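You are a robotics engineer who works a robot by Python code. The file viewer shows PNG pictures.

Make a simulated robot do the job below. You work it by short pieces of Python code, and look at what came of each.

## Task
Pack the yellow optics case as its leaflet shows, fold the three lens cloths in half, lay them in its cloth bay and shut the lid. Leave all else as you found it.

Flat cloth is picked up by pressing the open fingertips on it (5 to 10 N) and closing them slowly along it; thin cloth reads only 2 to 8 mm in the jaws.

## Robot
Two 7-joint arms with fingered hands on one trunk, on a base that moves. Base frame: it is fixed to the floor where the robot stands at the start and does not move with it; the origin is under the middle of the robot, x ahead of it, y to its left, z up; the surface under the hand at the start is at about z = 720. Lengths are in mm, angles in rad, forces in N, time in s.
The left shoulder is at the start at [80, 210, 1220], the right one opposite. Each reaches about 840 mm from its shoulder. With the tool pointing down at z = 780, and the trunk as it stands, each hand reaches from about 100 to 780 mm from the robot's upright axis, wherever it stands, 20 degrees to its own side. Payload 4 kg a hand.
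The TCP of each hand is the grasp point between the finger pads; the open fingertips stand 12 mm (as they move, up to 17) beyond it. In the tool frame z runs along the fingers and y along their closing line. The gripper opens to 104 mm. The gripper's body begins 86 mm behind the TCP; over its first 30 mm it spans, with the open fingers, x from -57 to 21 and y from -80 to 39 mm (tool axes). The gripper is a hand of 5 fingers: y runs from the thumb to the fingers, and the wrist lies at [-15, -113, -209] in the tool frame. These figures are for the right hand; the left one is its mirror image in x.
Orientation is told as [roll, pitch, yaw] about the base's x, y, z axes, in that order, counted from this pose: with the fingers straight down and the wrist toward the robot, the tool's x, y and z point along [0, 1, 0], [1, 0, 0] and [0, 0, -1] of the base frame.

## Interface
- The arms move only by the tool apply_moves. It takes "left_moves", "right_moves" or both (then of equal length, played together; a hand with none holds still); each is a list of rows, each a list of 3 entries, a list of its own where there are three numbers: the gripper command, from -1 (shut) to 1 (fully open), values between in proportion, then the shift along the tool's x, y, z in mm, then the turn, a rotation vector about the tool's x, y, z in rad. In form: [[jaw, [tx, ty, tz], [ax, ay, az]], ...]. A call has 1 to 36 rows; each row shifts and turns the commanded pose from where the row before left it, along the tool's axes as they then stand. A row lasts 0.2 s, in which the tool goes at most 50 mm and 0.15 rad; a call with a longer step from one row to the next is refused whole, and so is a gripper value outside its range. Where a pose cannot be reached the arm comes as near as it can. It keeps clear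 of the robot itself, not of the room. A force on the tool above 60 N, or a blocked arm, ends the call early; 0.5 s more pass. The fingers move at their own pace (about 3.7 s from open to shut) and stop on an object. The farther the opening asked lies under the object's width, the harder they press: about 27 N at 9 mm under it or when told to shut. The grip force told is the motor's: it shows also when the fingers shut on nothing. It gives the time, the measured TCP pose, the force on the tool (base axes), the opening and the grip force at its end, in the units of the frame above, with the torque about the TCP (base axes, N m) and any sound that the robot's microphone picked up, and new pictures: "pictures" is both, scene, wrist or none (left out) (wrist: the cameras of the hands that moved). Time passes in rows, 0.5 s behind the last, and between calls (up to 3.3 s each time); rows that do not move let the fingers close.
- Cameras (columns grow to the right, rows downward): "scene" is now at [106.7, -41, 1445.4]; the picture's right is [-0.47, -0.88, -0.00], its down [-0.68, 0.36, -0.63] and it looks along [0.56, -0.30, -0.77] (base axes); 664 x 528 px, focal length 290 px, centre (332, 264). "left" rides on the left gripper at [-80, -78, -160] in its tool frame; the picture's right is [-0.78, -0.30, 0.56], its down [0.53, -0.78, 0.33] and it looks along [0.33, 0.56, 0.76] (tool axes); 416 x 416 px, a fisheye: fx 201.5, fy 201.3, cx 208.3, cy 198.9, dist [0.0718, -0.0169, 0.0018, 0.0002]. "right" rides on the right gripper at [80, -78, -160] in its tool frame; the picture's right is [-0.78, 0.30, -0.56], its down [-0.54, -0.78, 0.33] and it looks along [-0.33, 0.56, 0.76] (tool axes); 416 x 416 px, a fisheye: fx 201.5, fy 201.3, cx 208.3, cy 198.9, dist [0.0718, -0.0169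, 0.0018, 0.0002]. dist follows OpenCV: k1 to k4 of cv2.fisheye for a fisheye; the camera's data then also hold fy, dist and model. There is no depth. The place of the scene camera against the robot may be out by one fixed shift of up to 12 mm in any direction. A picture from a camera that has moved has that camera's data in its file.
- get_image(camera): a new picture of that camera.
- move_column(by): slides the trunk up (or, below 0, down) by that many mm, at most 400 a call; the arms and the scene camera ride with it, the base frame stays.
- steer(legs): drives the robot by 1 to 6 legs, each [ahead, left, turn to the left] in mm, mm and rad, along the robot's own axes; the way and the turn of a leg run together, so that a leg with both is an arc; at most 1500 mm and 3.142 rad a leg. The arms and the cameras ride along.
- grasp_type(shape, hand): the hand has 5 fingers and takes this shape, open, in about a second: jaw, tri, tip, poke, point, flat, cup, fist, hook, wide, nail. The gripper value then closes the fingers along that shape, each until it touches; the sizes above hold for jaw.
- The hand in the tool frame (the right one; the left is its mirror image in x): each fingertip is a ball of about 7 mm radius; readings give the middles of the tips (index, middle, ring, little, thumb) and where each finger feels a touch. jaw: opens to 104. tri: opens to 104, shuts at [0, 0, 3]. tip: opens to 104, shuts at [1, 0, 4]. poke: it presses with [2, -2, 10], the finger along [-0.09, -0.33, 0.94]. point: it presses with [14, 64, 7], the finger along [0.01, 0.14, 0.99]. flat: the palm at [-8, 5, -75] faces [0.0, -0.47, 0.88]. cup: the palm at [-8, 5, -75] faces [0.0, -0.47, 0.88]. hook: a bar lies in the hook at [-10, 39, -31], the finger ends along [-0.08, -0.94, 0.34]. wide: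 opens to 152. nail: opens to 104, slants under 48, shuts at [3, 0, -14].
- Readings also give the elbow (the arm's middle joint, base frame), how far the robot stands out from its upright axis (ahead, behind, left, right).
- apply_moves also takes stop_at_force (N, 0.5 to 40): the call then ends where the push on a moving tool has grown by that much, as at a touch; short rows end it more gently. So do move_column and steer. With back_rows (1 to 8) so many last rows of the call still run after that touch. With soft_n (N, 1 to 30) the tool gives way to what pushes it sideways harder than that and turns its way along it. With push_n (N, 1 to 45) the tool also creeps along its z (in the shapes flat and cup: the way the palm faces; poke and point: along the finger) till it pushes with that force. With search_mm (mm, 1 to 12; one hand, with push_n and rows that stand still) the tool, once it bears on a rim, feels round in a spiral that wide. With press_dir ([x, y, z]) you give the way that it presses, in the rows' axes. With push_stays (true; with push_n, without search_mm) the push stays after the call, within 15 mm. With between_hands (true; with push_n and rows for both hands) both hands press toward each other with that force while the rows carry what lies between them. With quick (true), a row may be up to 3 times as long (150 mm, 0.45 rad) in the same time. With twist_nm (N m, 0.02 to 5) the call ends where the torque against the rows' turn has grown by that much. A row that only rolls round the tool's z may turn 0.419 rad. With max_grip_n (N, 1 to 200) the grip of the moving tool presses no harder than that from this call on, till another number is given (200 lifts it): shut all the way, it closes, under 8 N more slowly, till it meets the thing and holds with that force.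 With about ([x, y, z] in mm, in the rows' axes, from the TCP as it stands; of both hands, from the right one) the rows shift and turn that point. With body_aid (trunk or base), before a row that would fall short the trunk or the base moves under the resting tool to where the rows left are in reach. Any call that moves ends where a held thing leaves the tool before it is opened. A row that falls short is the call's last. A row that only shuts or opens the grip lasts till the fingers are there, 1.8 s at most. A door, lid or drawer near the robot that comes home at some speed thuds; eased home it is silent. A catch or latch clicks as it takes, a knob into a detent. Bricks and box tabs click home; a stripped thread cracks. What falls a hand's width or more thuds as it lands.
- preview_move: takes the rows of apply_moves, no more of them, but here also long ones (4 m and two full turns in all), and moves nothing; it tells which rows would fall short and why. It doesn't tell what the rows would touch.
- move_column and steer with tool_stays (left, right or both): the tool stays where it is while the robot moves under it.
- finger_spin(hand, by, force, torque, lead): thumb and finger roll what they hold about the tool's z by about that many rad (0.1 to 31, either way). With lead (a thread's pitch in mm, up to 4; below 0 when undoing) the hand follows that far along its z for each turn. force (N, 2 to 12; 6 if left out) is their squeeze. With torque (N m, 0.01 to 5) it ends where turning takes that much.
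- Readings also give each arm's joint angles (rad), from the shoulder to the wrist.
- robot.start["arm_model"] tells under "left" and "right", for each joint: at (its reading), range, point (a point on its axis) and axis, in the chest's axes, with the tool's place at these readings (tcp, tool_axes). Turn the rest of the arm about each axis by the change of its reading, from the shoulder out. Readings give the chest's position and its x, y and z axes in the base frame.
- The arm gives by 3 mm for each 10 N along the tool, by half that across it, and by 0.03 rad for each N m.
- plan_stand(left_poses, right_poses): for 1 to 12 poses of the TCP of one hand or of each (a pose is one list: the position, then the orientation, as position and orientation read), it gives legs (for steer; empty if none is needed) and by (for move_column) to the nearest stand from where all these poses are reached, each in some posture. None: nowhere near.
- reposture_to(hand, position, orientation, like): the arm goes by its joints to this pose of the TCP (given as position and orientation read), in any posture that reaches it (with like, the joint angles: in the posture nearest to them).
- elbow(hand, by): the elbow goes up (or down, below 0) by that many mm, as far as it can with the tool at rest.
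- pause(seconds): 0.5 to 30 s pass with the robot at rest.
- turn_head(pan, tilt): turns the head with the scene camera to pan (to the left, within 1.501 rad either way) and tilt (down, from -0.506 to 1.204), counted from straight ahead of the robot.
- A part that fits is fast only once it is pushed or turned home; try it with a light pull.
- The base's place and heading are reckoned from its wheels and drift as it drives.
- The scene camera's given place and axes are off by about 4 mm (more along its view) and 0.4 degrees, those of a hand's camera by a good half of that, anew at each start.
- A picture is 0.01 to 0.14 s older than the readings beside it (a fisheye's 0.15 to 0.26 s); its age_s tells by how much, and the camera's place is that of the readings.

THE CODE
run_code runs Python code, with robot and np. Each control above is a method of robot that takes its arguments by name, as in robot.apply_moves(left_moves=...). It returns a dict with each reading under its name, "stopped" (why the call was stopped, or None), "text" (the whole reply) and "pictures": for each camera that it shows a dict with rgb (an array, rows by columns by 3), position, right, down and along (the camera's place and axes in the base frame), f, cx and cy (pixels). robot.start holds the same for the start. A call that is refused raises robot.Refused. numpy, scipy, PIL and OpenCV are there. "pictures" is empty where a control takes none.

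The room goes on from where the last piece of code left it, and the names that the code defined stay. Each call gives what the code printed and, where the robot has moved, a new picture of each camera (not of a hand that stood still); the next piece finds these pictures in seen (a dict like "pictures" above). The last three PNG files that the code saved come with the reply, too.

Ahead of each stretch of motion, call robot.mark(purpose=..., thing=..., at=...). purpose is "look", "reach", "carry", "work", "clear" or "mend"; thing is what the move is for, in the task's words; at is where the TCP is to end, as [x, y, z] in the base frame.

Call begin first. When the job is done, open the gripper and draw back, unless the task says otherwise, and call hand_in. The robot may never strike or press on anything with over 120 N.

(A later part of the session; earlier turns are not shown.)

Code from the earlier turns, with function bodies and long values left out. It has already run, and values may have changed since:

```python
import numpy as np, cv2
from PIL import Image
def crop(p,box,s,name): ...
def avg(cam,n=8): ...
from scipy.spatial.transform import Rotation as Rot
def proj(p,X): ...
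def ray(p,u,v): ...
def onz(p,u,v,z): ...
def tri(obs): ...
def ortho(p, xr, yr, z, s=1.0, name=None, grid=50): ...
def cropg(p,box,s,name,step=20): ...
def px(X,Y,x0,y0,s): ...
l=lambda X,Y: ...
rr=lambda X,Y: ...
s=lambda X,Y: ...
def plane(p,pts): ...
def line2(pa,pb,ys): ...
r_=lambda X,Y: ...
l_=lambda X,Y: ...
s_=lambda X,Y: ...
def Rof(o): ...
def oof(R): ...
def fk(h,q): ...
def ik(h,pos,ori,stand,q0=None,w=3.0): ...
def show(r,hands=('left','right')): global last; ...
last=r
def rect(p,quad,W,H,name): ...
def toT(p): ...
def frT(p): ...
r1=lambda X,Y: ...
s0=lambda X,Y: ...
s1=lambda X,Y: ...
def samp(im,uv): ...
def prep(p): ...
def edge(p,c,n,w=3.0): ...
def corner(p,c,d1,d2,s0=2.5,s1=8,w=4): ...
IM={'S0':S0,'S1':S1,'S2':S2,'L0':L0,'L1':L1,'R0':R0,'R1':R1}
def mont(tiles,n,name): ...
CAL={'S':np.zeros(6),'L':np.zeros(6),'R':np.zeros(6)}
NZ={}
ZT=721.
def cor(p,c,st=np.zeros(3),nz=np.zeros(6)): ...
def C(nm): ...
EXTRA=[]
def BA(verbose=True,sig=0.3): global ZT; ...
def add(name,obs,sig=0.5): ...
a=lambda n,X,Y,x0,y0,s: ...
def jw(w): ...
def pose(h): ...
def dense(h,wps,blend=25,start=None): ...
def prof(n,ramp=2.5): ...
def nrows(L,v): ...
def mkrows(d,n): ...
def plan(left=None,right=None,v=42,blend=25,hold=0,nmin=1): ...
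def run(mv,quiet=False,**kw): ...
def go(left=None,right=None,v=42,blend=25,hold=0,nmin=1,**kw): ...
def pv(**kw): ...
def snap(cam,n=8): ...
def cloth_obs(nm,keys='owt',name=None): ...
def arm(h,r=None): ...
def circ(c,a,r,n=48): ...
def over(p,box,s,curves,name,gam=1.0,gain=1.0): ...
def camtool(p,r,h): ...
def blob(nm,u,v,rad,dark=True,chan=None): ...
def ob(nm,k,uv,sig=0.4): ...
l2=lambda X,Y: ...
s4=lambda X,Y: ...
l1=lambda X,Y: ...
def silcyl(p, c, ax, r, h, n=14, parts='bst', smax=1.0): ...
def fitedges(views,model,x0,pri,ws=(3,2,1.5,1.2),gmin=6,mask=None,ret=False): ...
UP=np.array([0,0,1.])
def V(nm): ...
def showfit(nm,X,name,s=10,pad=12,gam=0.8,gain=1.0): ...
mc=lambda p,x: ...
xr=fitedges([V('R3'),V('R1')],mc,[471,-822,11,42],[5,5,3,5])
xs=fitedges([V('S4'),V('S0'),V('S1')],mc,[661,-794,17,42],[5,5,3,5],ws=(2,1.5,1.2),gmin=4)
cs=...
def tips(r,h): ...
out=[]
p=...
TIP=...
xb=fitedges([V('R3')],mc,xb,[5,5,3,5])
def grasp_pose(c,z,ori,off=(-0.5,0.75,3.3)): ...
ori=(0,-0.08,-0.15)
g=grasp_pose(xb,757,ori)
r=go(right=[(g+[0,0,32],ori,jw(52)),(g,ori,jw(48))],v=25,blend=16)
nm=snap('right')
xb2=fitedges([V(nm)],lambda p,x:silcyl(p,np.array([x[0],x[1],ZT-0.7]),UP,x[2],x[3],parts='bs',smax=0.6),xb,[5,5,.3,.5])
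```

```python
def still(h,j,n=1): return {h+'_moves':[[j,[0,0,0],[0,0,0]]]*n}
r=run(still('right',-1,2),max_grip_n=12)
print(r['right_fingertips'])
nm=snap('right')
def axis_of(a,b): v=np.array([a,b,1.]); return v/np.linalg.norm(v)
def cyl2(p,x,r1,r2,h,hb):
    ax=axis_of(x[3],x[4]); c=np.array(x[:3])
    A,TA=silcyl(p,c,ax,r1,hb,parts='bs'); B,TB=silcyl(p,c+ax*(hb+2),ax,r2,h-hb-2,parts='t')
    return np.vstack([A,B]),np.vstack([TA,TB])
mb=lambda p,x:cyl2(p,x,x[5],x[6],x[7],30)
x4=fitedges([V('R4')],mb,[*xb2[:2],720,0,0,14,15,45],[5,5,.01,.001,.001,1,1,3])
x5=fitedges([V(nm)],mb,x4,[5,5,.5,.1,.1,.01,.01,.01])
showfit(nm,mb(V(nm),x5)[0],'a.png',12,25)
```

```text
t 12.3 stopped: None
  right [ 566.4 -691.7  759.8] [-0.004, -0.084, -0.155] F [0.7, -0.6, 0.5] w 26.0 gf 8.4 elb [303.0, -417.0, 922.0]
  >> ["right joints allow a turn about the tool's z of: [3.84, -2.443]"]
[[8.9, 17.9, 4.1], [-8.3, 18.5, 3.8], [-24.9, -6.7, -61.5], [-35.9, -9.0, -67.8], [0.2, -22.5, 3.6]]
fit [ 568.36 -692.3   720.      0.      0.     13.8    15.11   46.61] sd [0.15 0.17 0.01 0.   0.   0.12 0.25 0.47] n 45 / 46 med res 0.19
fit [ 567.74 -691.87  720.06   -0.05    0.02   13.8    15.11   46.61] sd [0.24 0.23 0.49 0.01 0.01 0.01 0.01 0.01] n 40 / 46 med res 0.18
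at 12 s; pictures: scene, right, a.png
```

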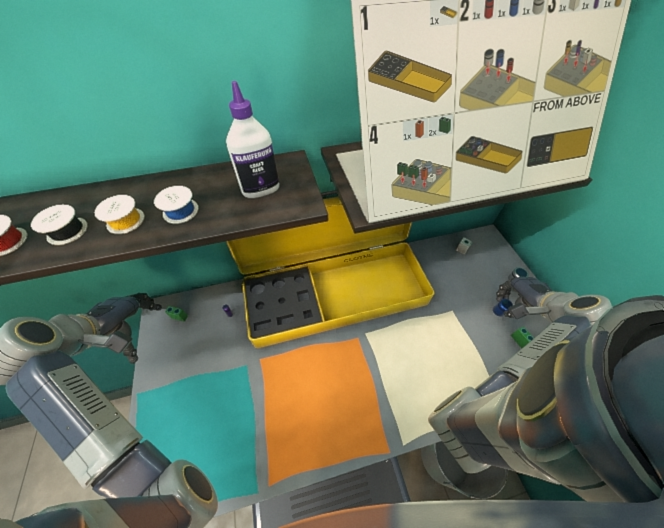

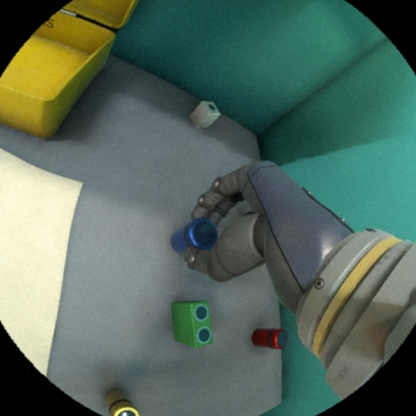

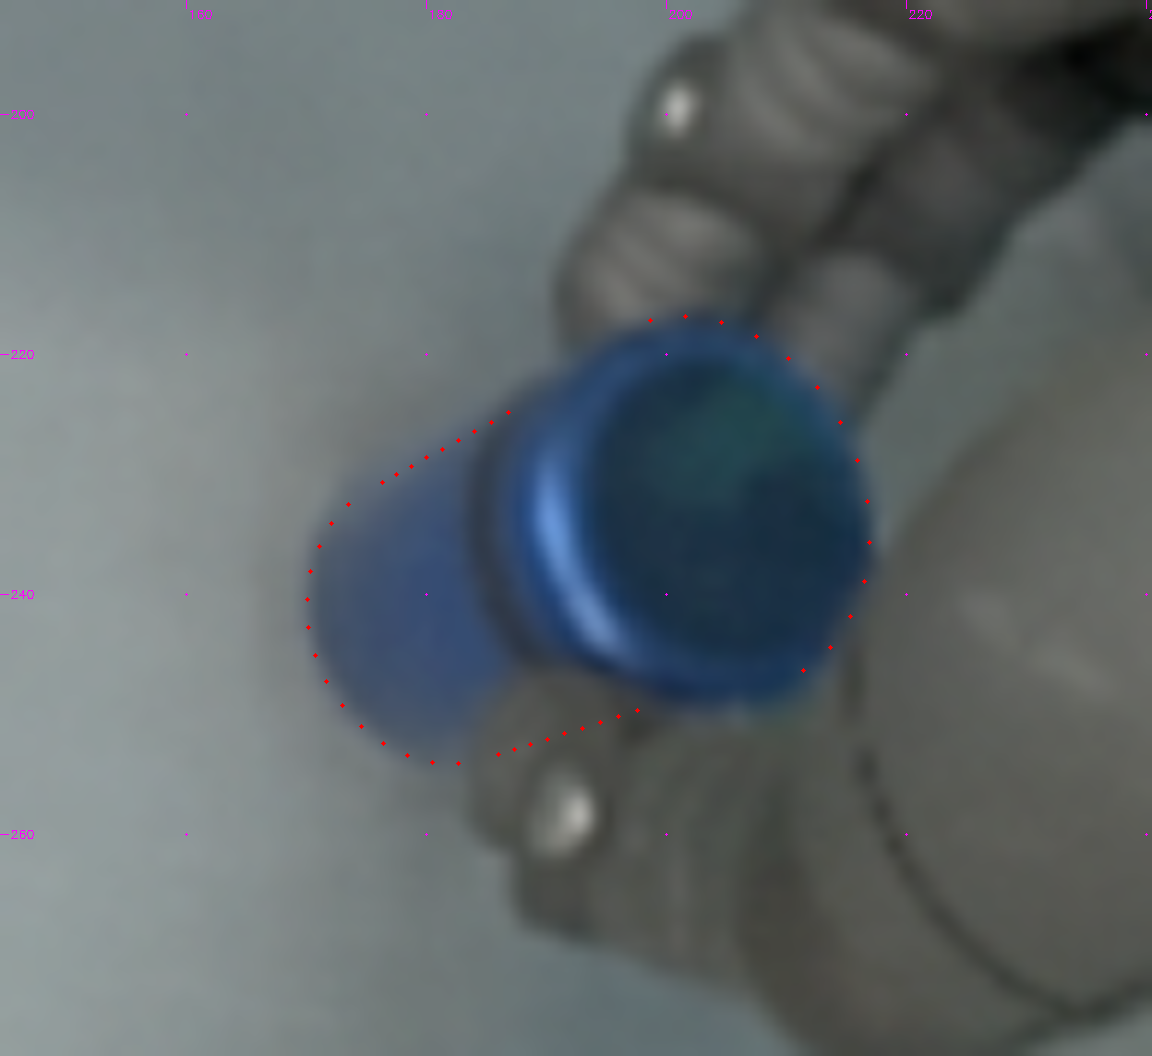

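```python
# x: cx,cy,yaw,z,pu,pv, rS,rB,rR,rBr,rP, wW_u,wW_v, wG_u,wG_v, wO_u,wO_v
PK={'silver':(1,1),'blue':(1,0),'red':(1,-1),'brass':(0,1),'purple':(0,0),'white':(0,-1),'greenL':(-1,1),'greenM':(-1,0),'orange':(-1,-1)}
def pcen(x,k):
    U=np.array([np.cos(x[2]),np.sin(x[2]),0]);W=np.array([-np.sin(x[2]),np.cos(x[2]),0]); i,j=PK[k]
    return np.array([x[0],x[1],x[3]])+i*x[4]*U+j*x[5]*W,U,W
def pockets(x,keys=None):
    P_=[];T_=[];N_=[];K=[]
    rad=dict(silver=x[6],blue=x[7],red=x[8],brass=x[9],purple=x[10]); rc=dict(white=x[11:13],greenL=x[13:15],greenM=x[13:15],orange=x[15:17])
    for k in (keys or PK):
        c,U,W=pcen(x,k)
        if k in rad:
            for t in np.linspace(0,2*np.pi,20,endpoint=False):
                n=np.cos(t)*U+np.sin(t)*W; P_.append(c+rad[k]*n);N_.append(n);T_.append(np.cross(UP,n));K.append(k)
        else:
            hu,hv=rc[k]
            for n,t,d,l in ((U,W,hu,hv),(-U,W,hu,hv),(W,U,hv,hu),(-W,U,hv,hu)):
                for s in np.linspace(-0.65,0.65,5): P_.append(c+d*n+s*l*t);N_.append(n);T_.append(t);K.append(k)
    return np.array(P_),np.array(T_),np.array(N_),K
XP=np.array([649,-118.5,0.13,769.3,53,56,18,15,12,10,8,15,15,10,21,11,11.])
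def pmask(x,keys=None,extra=None):
    N=pockets(x,keys)[2]
    def m(p,uv,X):
        d=X-p['position']; d/=np.linalg.norm(d,axis=1)[:,None]
        w=((d*N).sum(1)>0.12)*1.0
        w=np.maximum(w,0.5*(-d[:,2]<0.62))
        if p.get('model')=='fisheye': w*=np.hypot(uv[:,0]-208,uv[:,1]-199)<236
        w*=(uv[:,0]>3)&(uv[:,1]>3)&(uv[:,0]<p['rgb'].shape[1]-4)
        if extra: w*=extra(p,uv,X)
        return w
    return m
mp=lambda p,x:pockets(x)[:2]
vs=[V(k) for k in ('L2','S4','R0','L0','R1','S0')]
XP=fitedges(vs,mp,XP,[3,3,.03,3,4,4]+[3]*11,ws=(2,1.5,1.2,1.2),gmin=4,mask=pmask(XP))
for k in ('L2','S4'): showfit(k,pockets(XP)[0],{'L2':'a.png','S4':'b.png'}[k],9,6,0.7,1.5)
print(XP[2])
for k in PK: print(k,pcen(XP,k)[0])
```

```text
fit [ 649.49 -118.53    0.14  768.39   55.04   56.36   19.52   16.59   13.59   11.25    8.64   14.75   14.88   10.39   20.81   10.13   10.34] sd [0.11 0.06 0.   0.09 0.13 0.07 0.17 0.14 0.14 0.12 0.12 0.19 0.15 0.21 0.13 0.25 0.15] n 660 / 1080 med res 0.09
0.13698444623944467
silver [696.32 -55.18 768.39]
blue [ 704.02 -111.01  768.39]
red [ 711.71 -166.84  768.39]
brass [641.8  -62.69 768.39]
purple [ 649.49 -118.53  768.39]
white [ 657.19 -174.36  768.39]
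greenL [587.27 -70.21 768.39]
greenM [ 594.97 -126.04  768.39]
orange [ 602.66 -181.87  768.39]
at 12 s; pictures: a.png, b.png
```

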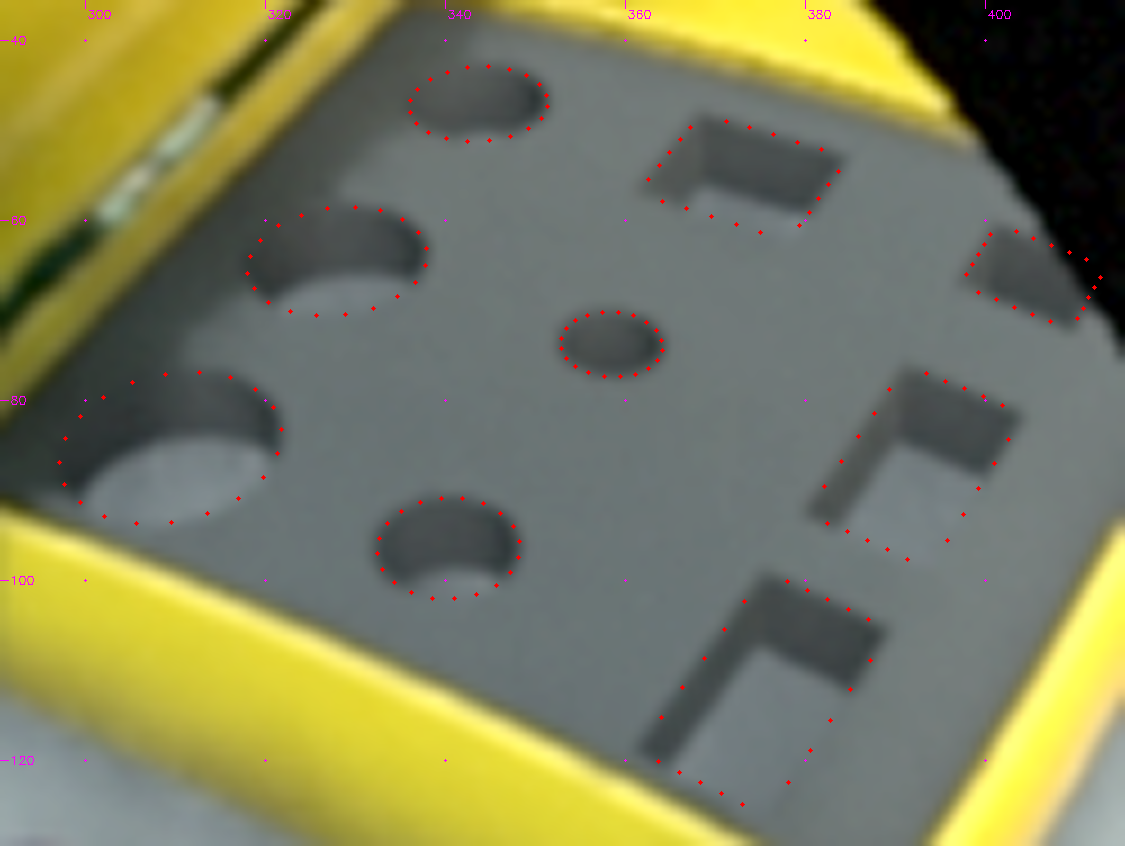

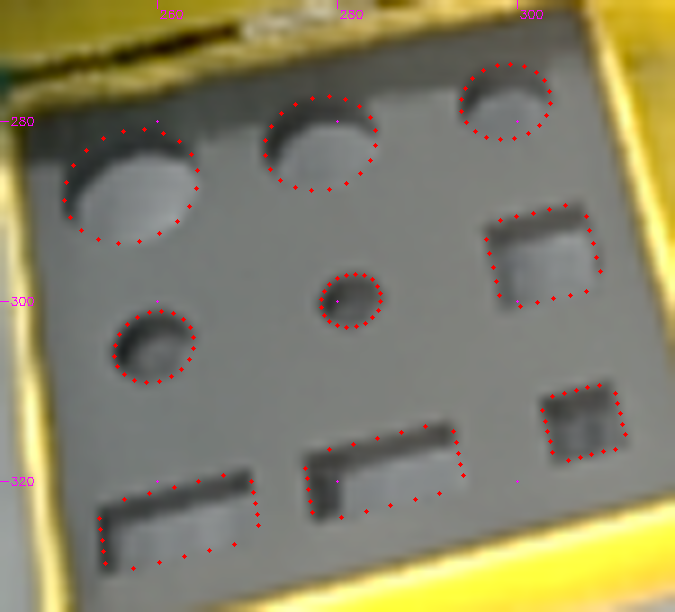

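```python
def intool(h,c,ax):
    p,o=pose(h); R=Rof(o); return R.T@(np.asarray(c)-p),R.T@np.asarray(ax)
def inbase(h,c,ax):
    p,o=pose(h); R=Rof(o); return p+R@c,R@ax
hc,ha=intool('right',x5[:3],axis_of(x5[3],x5[4])); print(hc,ha)
ori2=(0,-0.06,0.2); pk=pcen(XP,'blue')[0]
t=pk+[0,0,12]-Rof(ori2)@hc; print(t)
p0,o0=pose('right')
W=[(p0+[0,0,62],o0),((590,-560,832),(0,-0.08,-0.08)),((630,-250,832),(0,-0.08,0.15)),(t+[-25,-15,6],ori2),(t,ori2)]
mv=plan(right=W,v=45,blend=40); print(len(mv['right_moves']),robot.preview_move(**mv)['text'])
robot.mark(purpose="carry", thing="blue optics part", at=(t-[0,0,27]).tolist())
r=run(mv); print(arm('right')[0][5])
nm=snap('right'); nl=snap('left')
cropg(IM[nm],(110,130,290,330),6,'a.png')
cropg(IM[nl],(260,0,416,140),7,'b.png')
```

```text
[ 0.19 -1.99 39.71] [ 0.01  0.04 -1.  ]
[ 703.67 -111.28  820.15]
18 every row is in reach
right fingertips at the last pose, as now bent (base frame): [[718.0, -99.0, 819.0], [722.0, -115.0, 819.0], [697.0, -138.0, 883.0], [698.0, -149.0, 889.0], [681.0, -115.0, 818.0]]
t 17.0 stopped: None
  right [ 702.4 -111.5  821.5] [0.005, -0.059, 0.201] F [-0.5, -0.3, -0.8] w 24.2 gf 11.8 elb [396.0, -378.0, 947.0]
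  >> ["right joints allow a turn about the tool's z of: [1.745, -2.269]"]
[ 581.11 -151.84 1024.16]
at 17 s; pictures: scene, right, a.png, b.png
```

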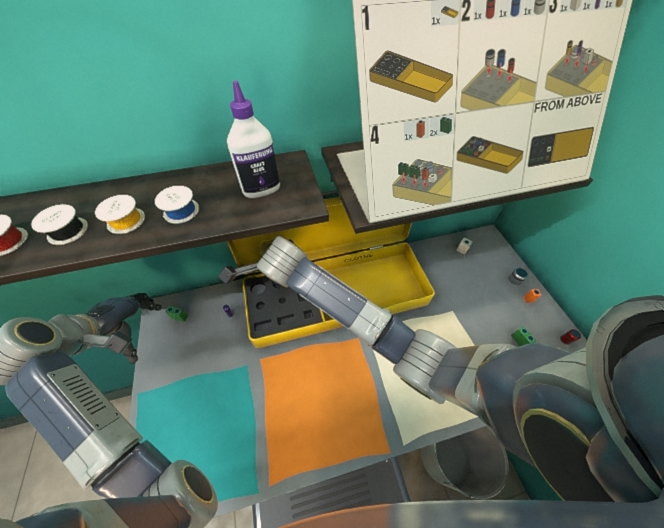

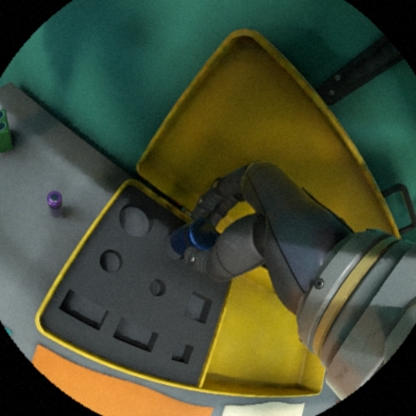

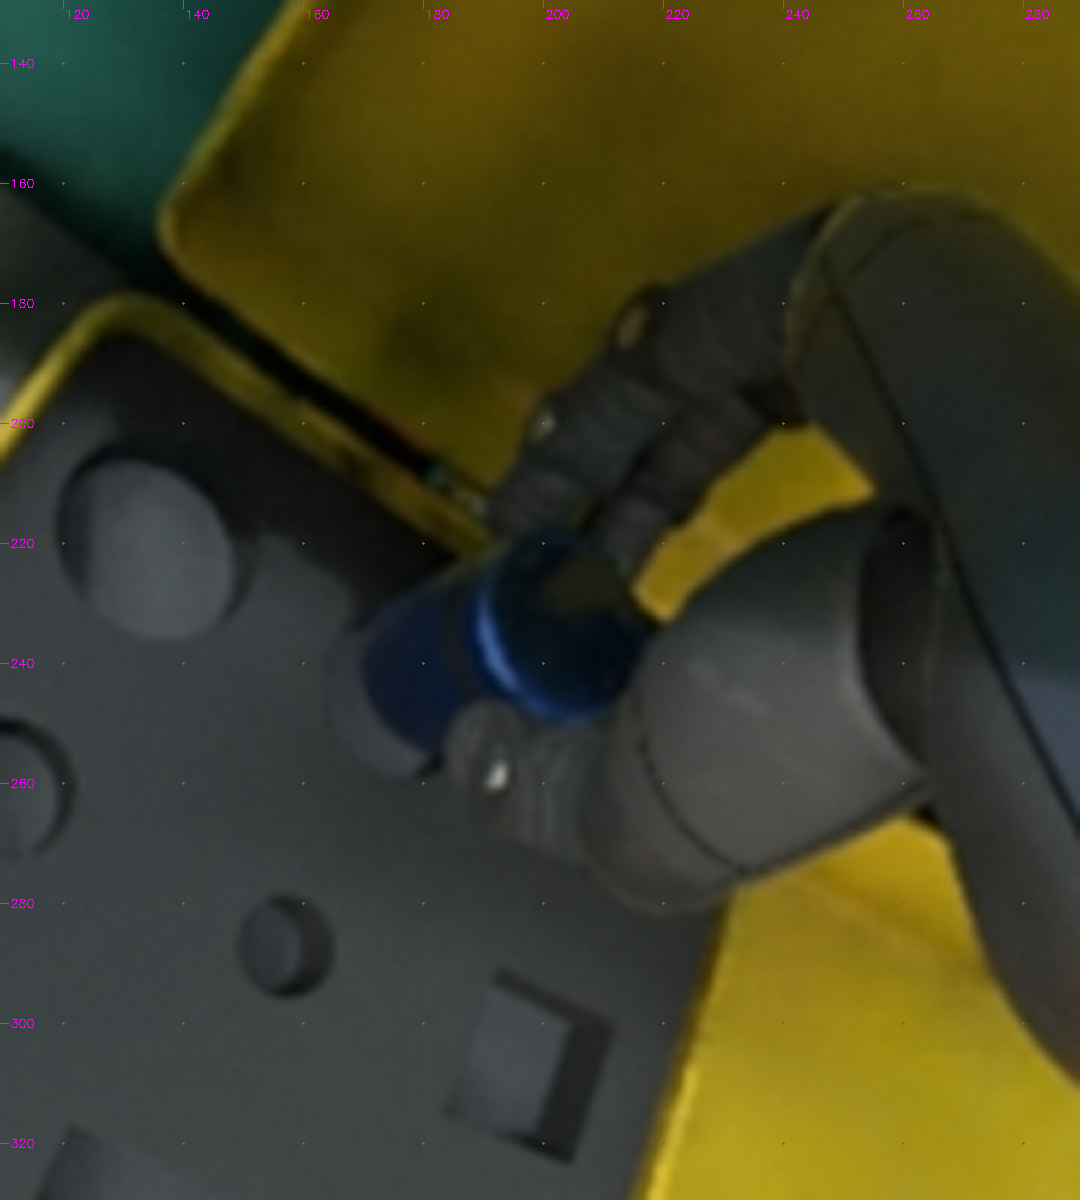

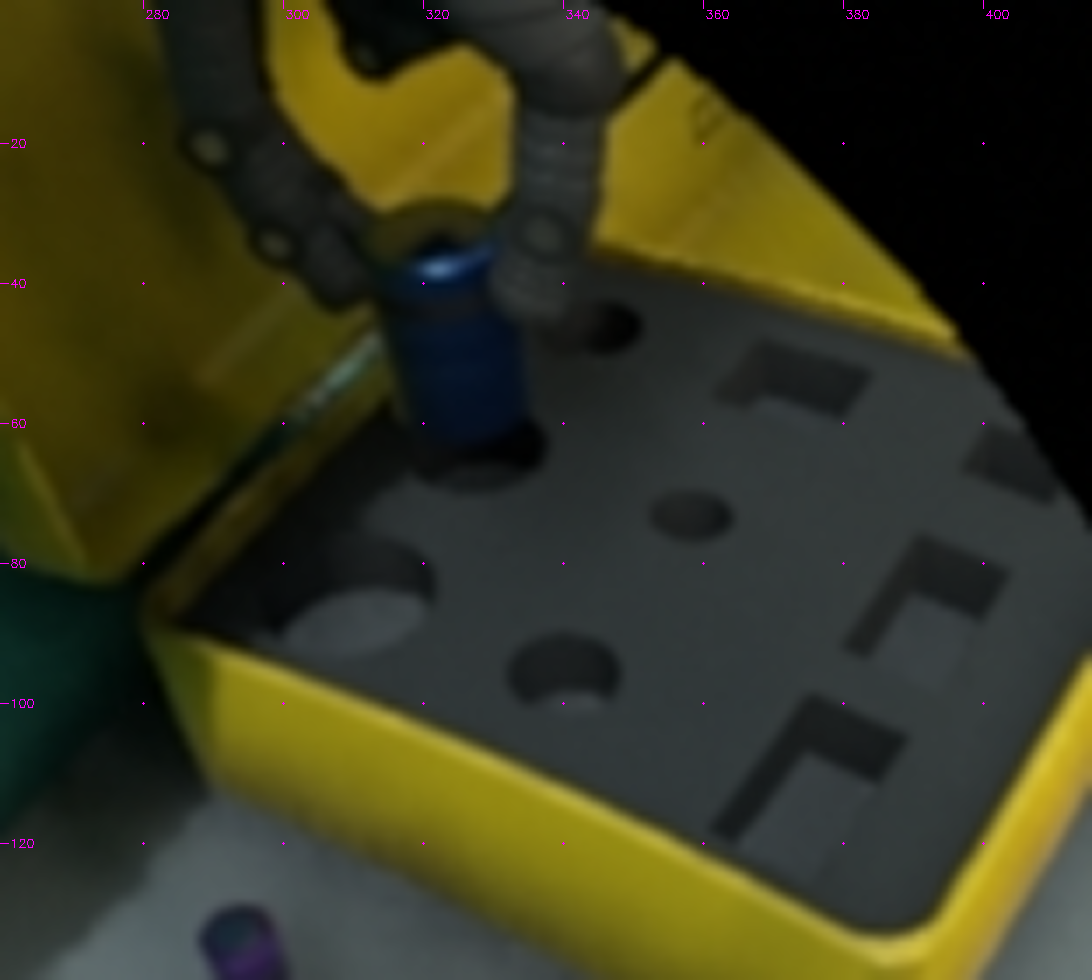

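```python
def locate(nm,keys,pri=(1.5,1.5,1.0,.003,.003,.003),gmin=4,show=None):
    # camera pose correction that makes the pocket model fit
    p0=V(nm); X0,T0,_,_=pockets(XP,keys); ctr=p0['position']
    def mod(p,x):
        R=Rot.from_rotvec(x[3:]).as_matrix(); return (X0-ctr)@R.T+ctr+x[:3],T0@R.T
    x=fitedges([p0],mod,np.zeros(6),pri,ws=(2.2,1.5,1.2),gmin=gmin,mask=pmask(XP,keys))
    R=Rot.from_rotvec(x[3:]).as_matrix(); q=dict(p0); q['position']=ctr-R.T@x[:3]
    for k in ('right','down','along'): q[k]=R.T@p0[k]
    if show: showfit(q,X0,show,6,6,0.7,1.5)
    return q,(lambda X:R.T@(np.asarray(X)-ctr-x[:3])+ctr)
free=[k for k in PK if k not in('blue','red')]
qR,fR=locate(nm,free); qL,fL=locate(nl,[k for k in free if k!='orange'])
c0,a0=inbase('right',hc,ha); c0=fR(c0); print('predicted',c0,a0)
mb=lambda p,x:cyl2(p,x,13.8,15.1,46.6,30)
xx=fitedges([qR,qL],mb,[*c0,a0[0],a0[1]],[3,3,1.5,.08,.08],gmin=4,ws=(2.5,1.5,1.2))
print('offset to pocket',xx[:3]-pk,'tilt',(xx[3:]*1000).round())
showfit(qR,np.vstack([mb(qR,xx)[0],pockets(XP,['blue'])[0]]),'a.png',12,15,0.6,1.6)
showfit(qL,np.vstack([mb(qL,xx)[0],pockets(XP,['blue'])[0]]),'b.png',12,15,0.6,1.6)
```

```text
fit [ 0.09 -2.12  0.06  0.    0.    0.  ] sd [0.6  0.61 0.41 0.   0.   0.  ] n 52 / 140 med res 0.09
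fit [ 0.87 -0.51 -0.2   0.   -0.01 -0.  ] sd [0.77 0.66 0.78 0.   0.   0.  ] n 64 / 120 med res 0.06
predicted [ 702.8  -109.86  782.06] [-0.02 -0.    1.  ]
fit [ 703.54 -107.87  781.54   -0.01   -0.05] sd [0.27 0.21 0.25 0.01 0.01] n 79 / 92 med res 0.28
offset to pocket [-0.48  3.14 13.15] tilt [-14. -48.]
at 17 s; pictures: a.png, b.png
```

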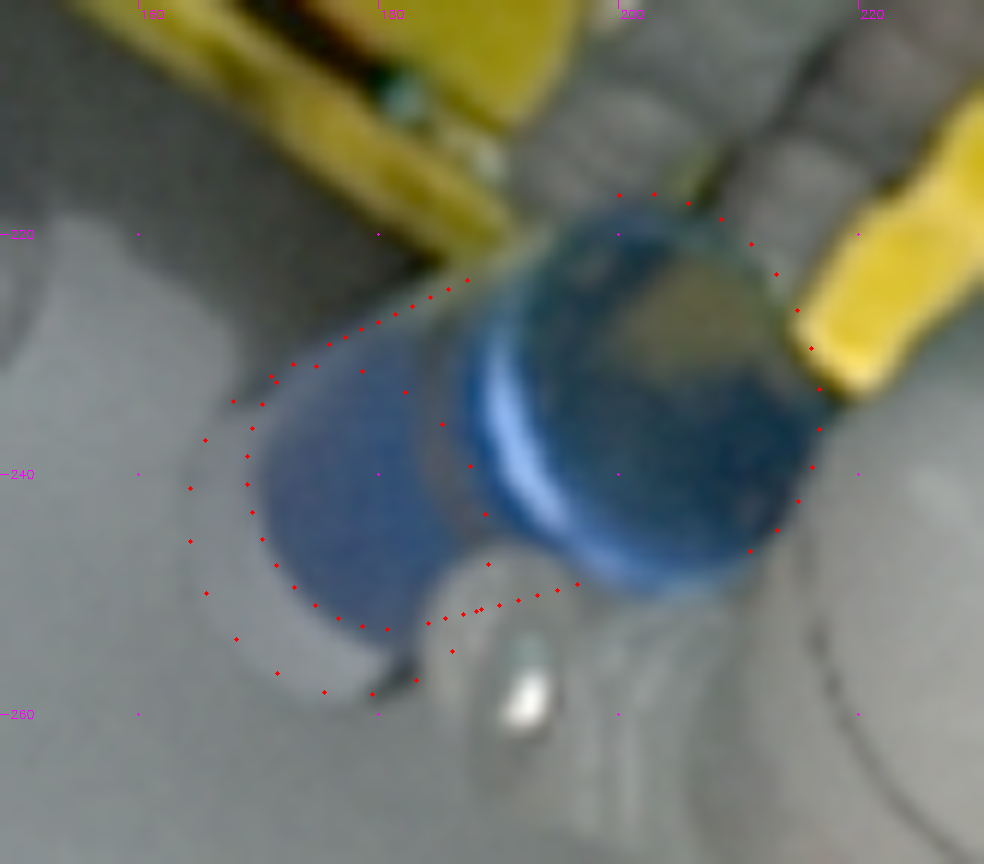

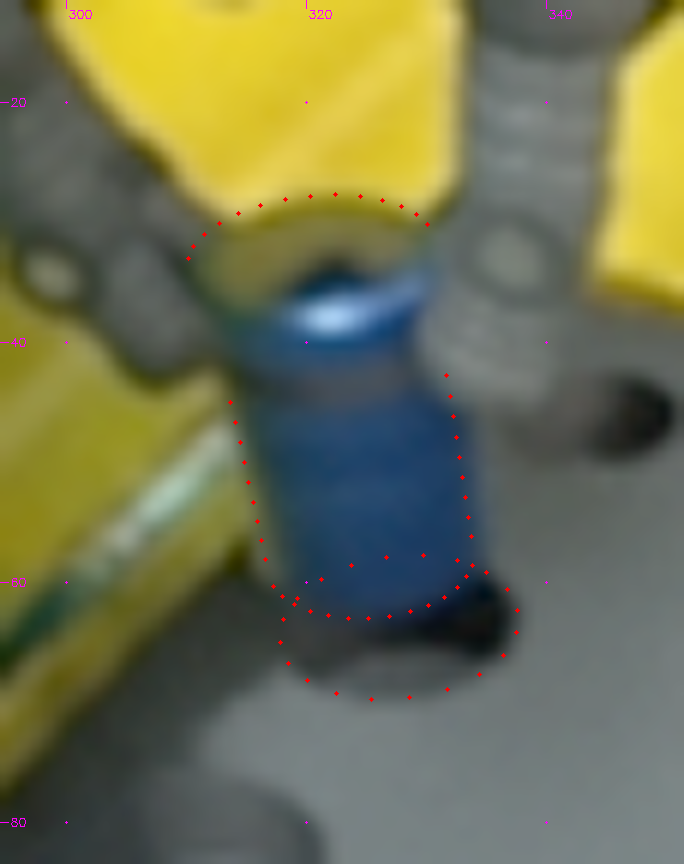

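```python
p0,o0=pose('right')
robot.mark(purpose="carry", thing="blue optics part", at=(p0+[1.3,-1.3,-29]).tolist())
r=go(right=[(p0+[1.3,-1.3,-7],o0),(p0+[1.3,-1.3,-33],o0)],v=5,blend=0,stop_at_force=5)
print('went',np.array(r['right_position'])-p0)
nm=snap('right'); nl=snap('left')
A=cropg(IM[nm],(140,190,240,290),6,None); B=cropg(IM[nl],(280,10,380,110),6,None); Image.fromarray(np.hstack([A,B])).save('a.png')
```

```text
t 19.3 stopped: None
  right [ 703.4 -112.   790.7] [0.007, -0.061, 0.201] F [-0.3, 0.7, 3.5] w 25.1 gf 11.4 elb [388.0, -379.0, 943.0]
  >> ["right joints allow a turn about the tool's z of: [1.571, -2.094]"]
went [  1.   -0.5 -30.8]
at 19 s; pictures: scene, right, a.png
```

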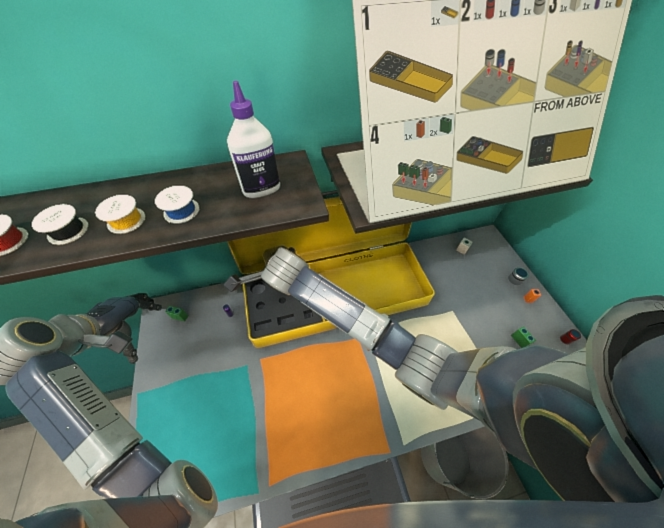

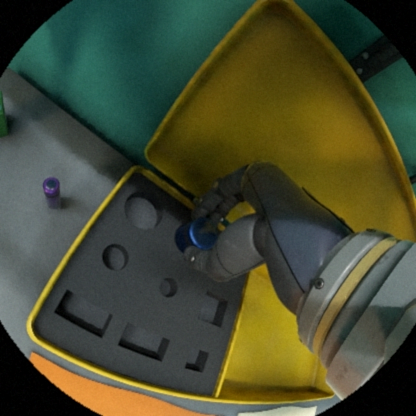

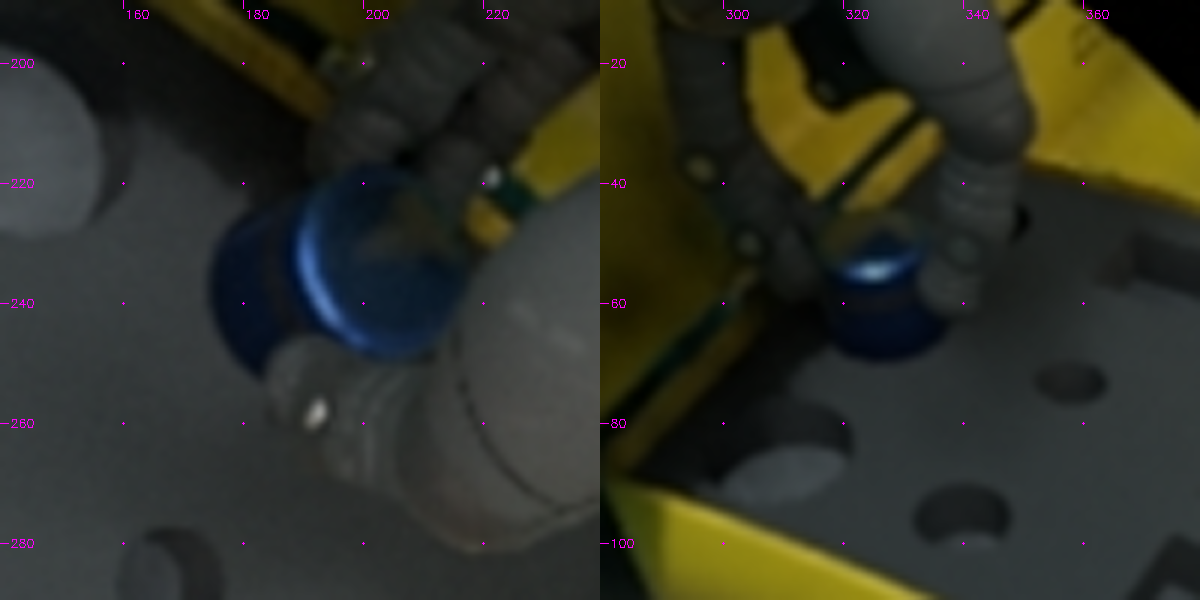

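```python
p0,o0=pose('right')
robot.mark(purpose="clear", thing="blue optics part", at=(p0+[0,0,28]).tolist())
r=run(still('right',jw(38),1))
OFF=(-0.2,-1.0,3.8)
ori=(-0.18,-0.07,0.0); print(Rof(ori)[:,2])
g=grasp_pose(xr,752.5,ori,OFF); print(g)
W=[(p0+[0,0,28],o0,jw(38)),((650,-170,835),(0,-0.07,0.18),jw(44)),((530,-600,830),(-0.12,-0.07,0.05),jw(46)),(g+[0,12,42],ori,jw(46))]
mv=plan(right=W,v=45,blend=22); print(len(mv['right_moves']),robot.preview_move(**mv)['text'])
robot.mark(purpose="reach", thing="red optics part", at=g.tolist())
r=run(mv); print(arm('right')[0][5])
nm=snap('right'); ns=snap('scene'); nl=snap('left')
cropg(IM[nm],(110,130,330,330),5,'a.png')
cropg(IM[nl],(260,0,416,140),7,'b.png')
```

```text
t 21.2 stopped: None
  right [ 703.  -112.3  791. ] [0.005, -0.059, 0.201] F [-0.1, 0.4, -0.2] w 37.2 gf 0.1 elb [388.0, -379.0, 943.0]
  >> ["right joints allow a turn about the tool's z of: [1.571, -2.094]"]
[ 0.07 -0.18 -0.98]
[ 472.82 -824.59  756.26]
20 every row is in reach
right fingertips at the last pose, as now bent (base frame): [[499.0, -805.0, 794.0], [500.0, -823.0, 797.0], [463.0, -827.0, 857.0], [461.0, -837.0, 865.0], [447.0, -814.0, 793.0]]
t 26.4 stopped: None
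  right [ 473.9 -812.7  797.7] [-0.18, -0.068, 0.0] F [-0.8, -0.2, 0.0] w 44.2 gf 0.0 elb [344.0, -493.0, 946.0]
  >> ["right joints allow a turn about the tool's z of: [4.363, -1.92]"]
[ 345.27 -789.45  999.35]
at 26 s; pictures: scene, right, a.png, b.png
```

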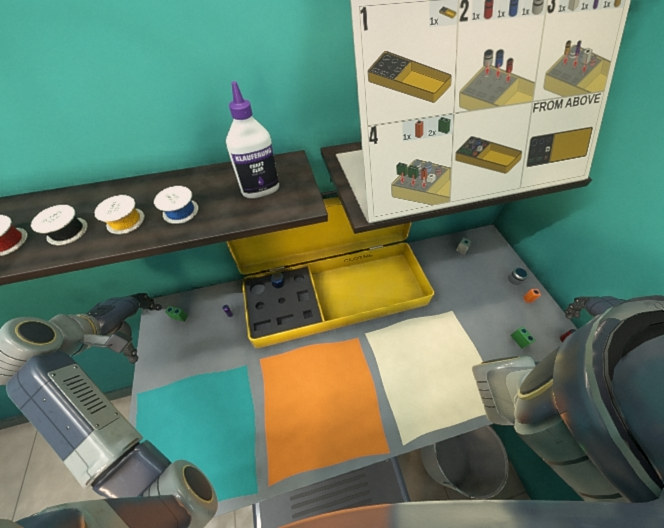

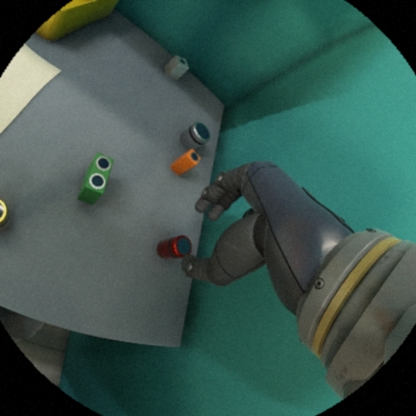

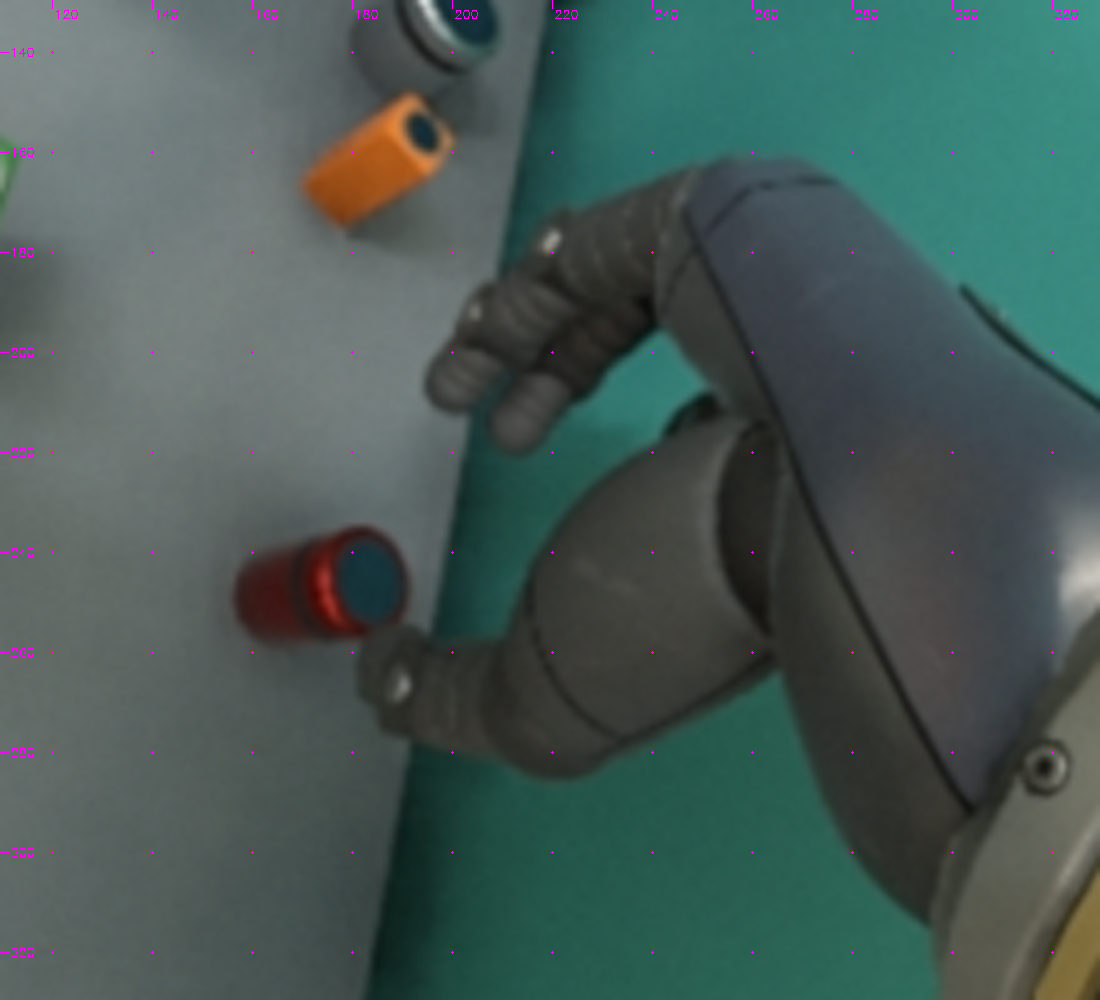

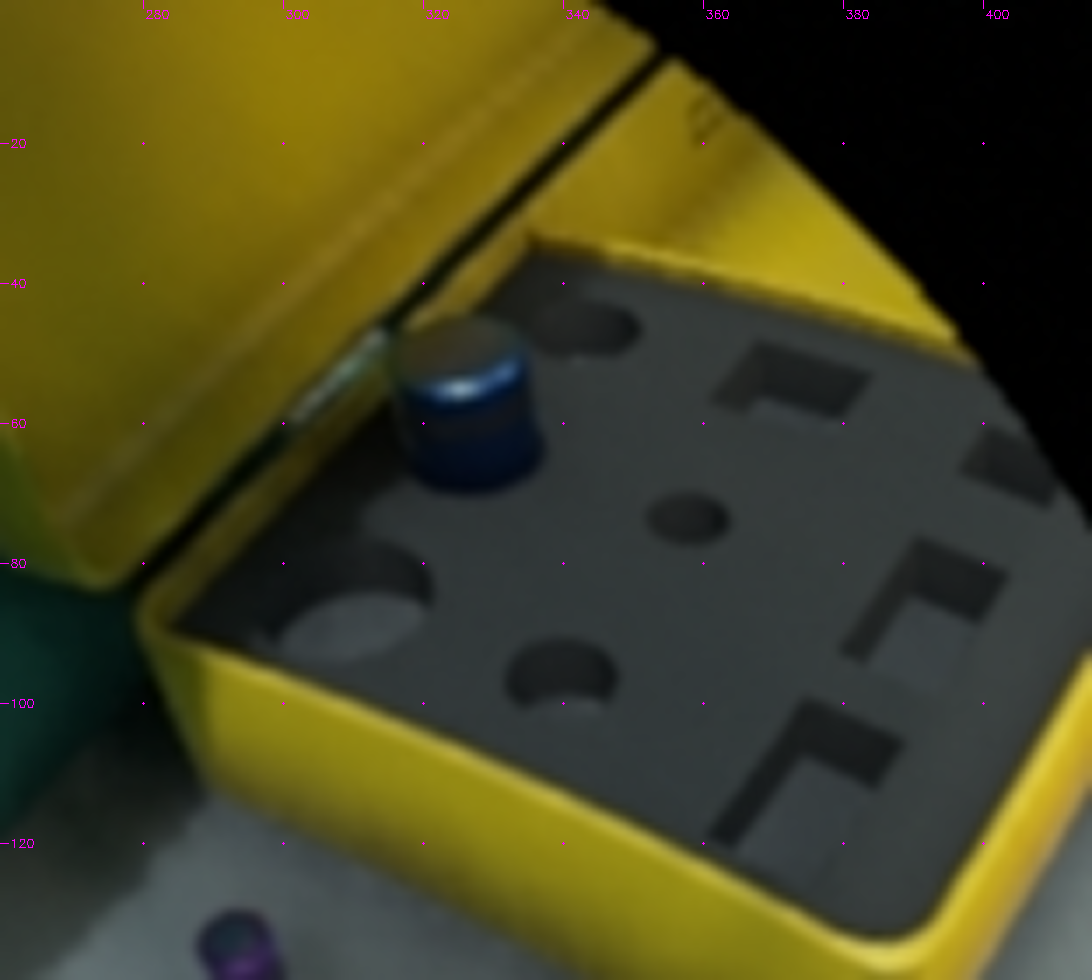

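```python
ZB=720.0
def fitcyl(views,c,r,h,pr=0.3,ph=2,name=None,gmin=5,ws=(3,2,1.5,1.2)):
    m=lambda p,x:cyl2(p,[x[0],x[1],ZB,0,0],x[2]-1.1,x[2],x[3],0.64*x[3])
    vs=[V(v) if isinstance(v,str) else v for v in views]
    x=fitedges(vs,m,[c[0],c[1],r,h],[4,4,pr,ph],gmin=gmin,ws=ws)
    if name: showfit(vs[0],m(vs[0],x)[0],name,12,15)
    return x
R8=nm
xr=fitcyl([nm],xr,12,40,name='a.png')
g=grasp_pose(xr,752.5,ori,OFF); print(g)
robot.mark(purpose="reach", thing="red optics part", at=g.tolist())
r=go(right=[(g+[0,1,22],ori,jw(43)),(g,ori,jw(40))],v=16,blend=10)
nm=snap('right'); xr=fitcyl([nm],xr,xr[2],xr[3],name='b.png')
print('in tool',intool('right',[xr[0],xr[1],752.5],UP))
```

```text
fit [ 471.99 -823.14   12.67   38.36] sd [0.13 0.18 0.1  0.38] n 46 / 46 med res 0.09
[ 472.73 -822.26  756.26]
t 27.6 stopped: None
  right [ 473.6 -823.   756. ] [-0.18, -0.068, 0.0] F [-0.7, 0.0, 1.1] w 39.8 gf 0.0 elb [343.0, -499.0, 948.0]
  >> ["right joints allow a turn about the tool's z of: [4.014, -1.92]"]
fit [ 472.06 -824.39   12.36   39.07] sd [0.12 0.15 0.1  0.29] n 46 / 46 med res 0.09
in tool (array([-0.76, -1.77,  3.58]), array([-0.18,  0.07, -0.98]))
at 28 s; pictures: scene, right, a.png, b.png
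```

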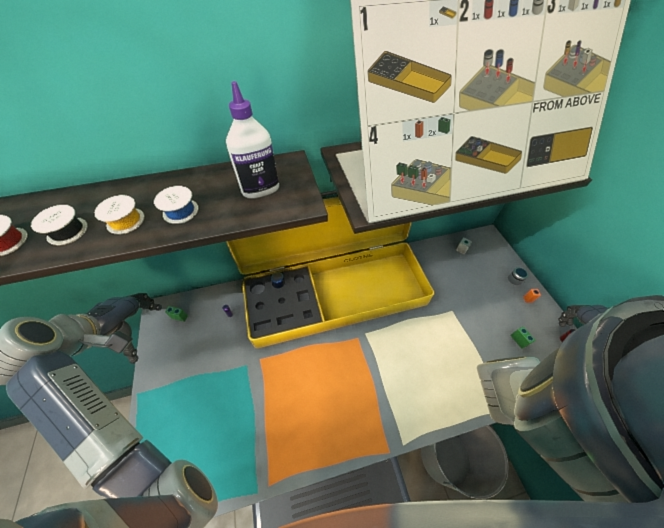

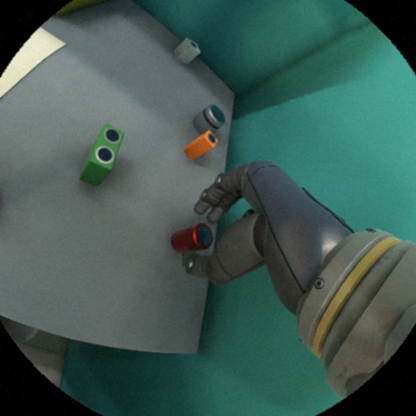

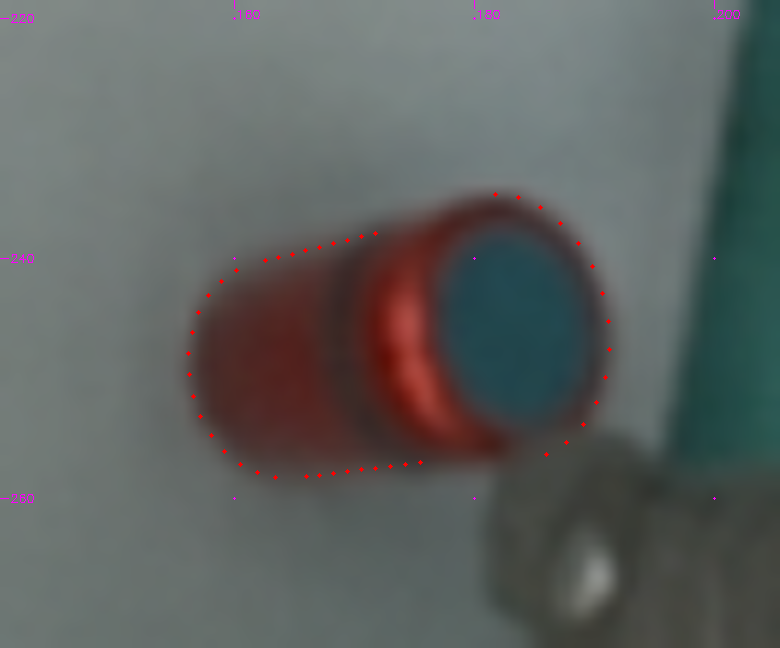

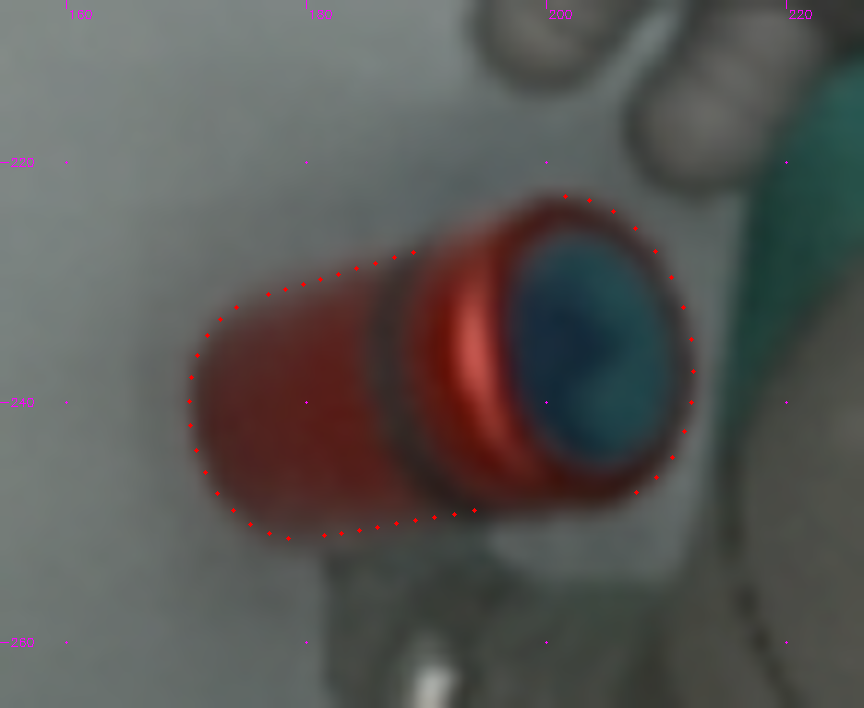

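```python
def fitheld(views,c,ax,r,h,pri=(3,3,.3,.1,.1),name=None,gmin=5,mask=None):
    m=lambda p,x:cyl2(p,x,r-1.1,r,h,0.64*h)
    vs=[V(v) if isinstance(v,str) else v for v in views]
    x=fitedges(vs,m,[*c,ax[0]/ax[2],ax[1]/ax[2]],pri,gmin=gmin,ws=(2.5,1.5,1.2),mask=mask)
    if name: showfit(vs[0],m(vs[0],x)[0],name,12,15,0.7,1.2)
    print('  tilt mrad',(x[3:]*1000).round())
    return x[:3],axis_of(x[3],x[4])
r=run(still('right',-1,3),max_grip_n=12); print(r['right_fingertips'])
nm=snap('right')
c,ax=fitheld([nm],[xr[0],xr[1],ZB],UP,xr[2],xr[3],name='a.png')
hc,ha=intool('right',c,ax); print(hc,ha)
```

```text
t 29.7 stopped: None
  right [ 473.7 -823.   756.2] [-0.18, -0.068, 0.0] F [-0.5, 0.1, 1.1] w 16.9 gf 10.2 elb [343.0, -499.0, 948.0]
  >> ["right joints allow a turn about the tool's z of: [4.014, -1.92]"]
[[9.4, 14.2, 3.9], [-9.2, 15.8, 4.1], [-24.7, -7.1, -63.2], [-36.2, -6.7, -69.1], [0.5, -19.2, 3.3]]
fit [ 473.28 -823.34  719.99    0.03   -0.05] sd [0.21 0.21 0.29 0.01 0.01] n 40 / 46 med res 0.15
  tilt mrad [ 28. -54.]
[ 6.13 -2.88 35.57] [-0.23  0.1  -0.97]
at 30 s; pictures: scene, right, a.png
```

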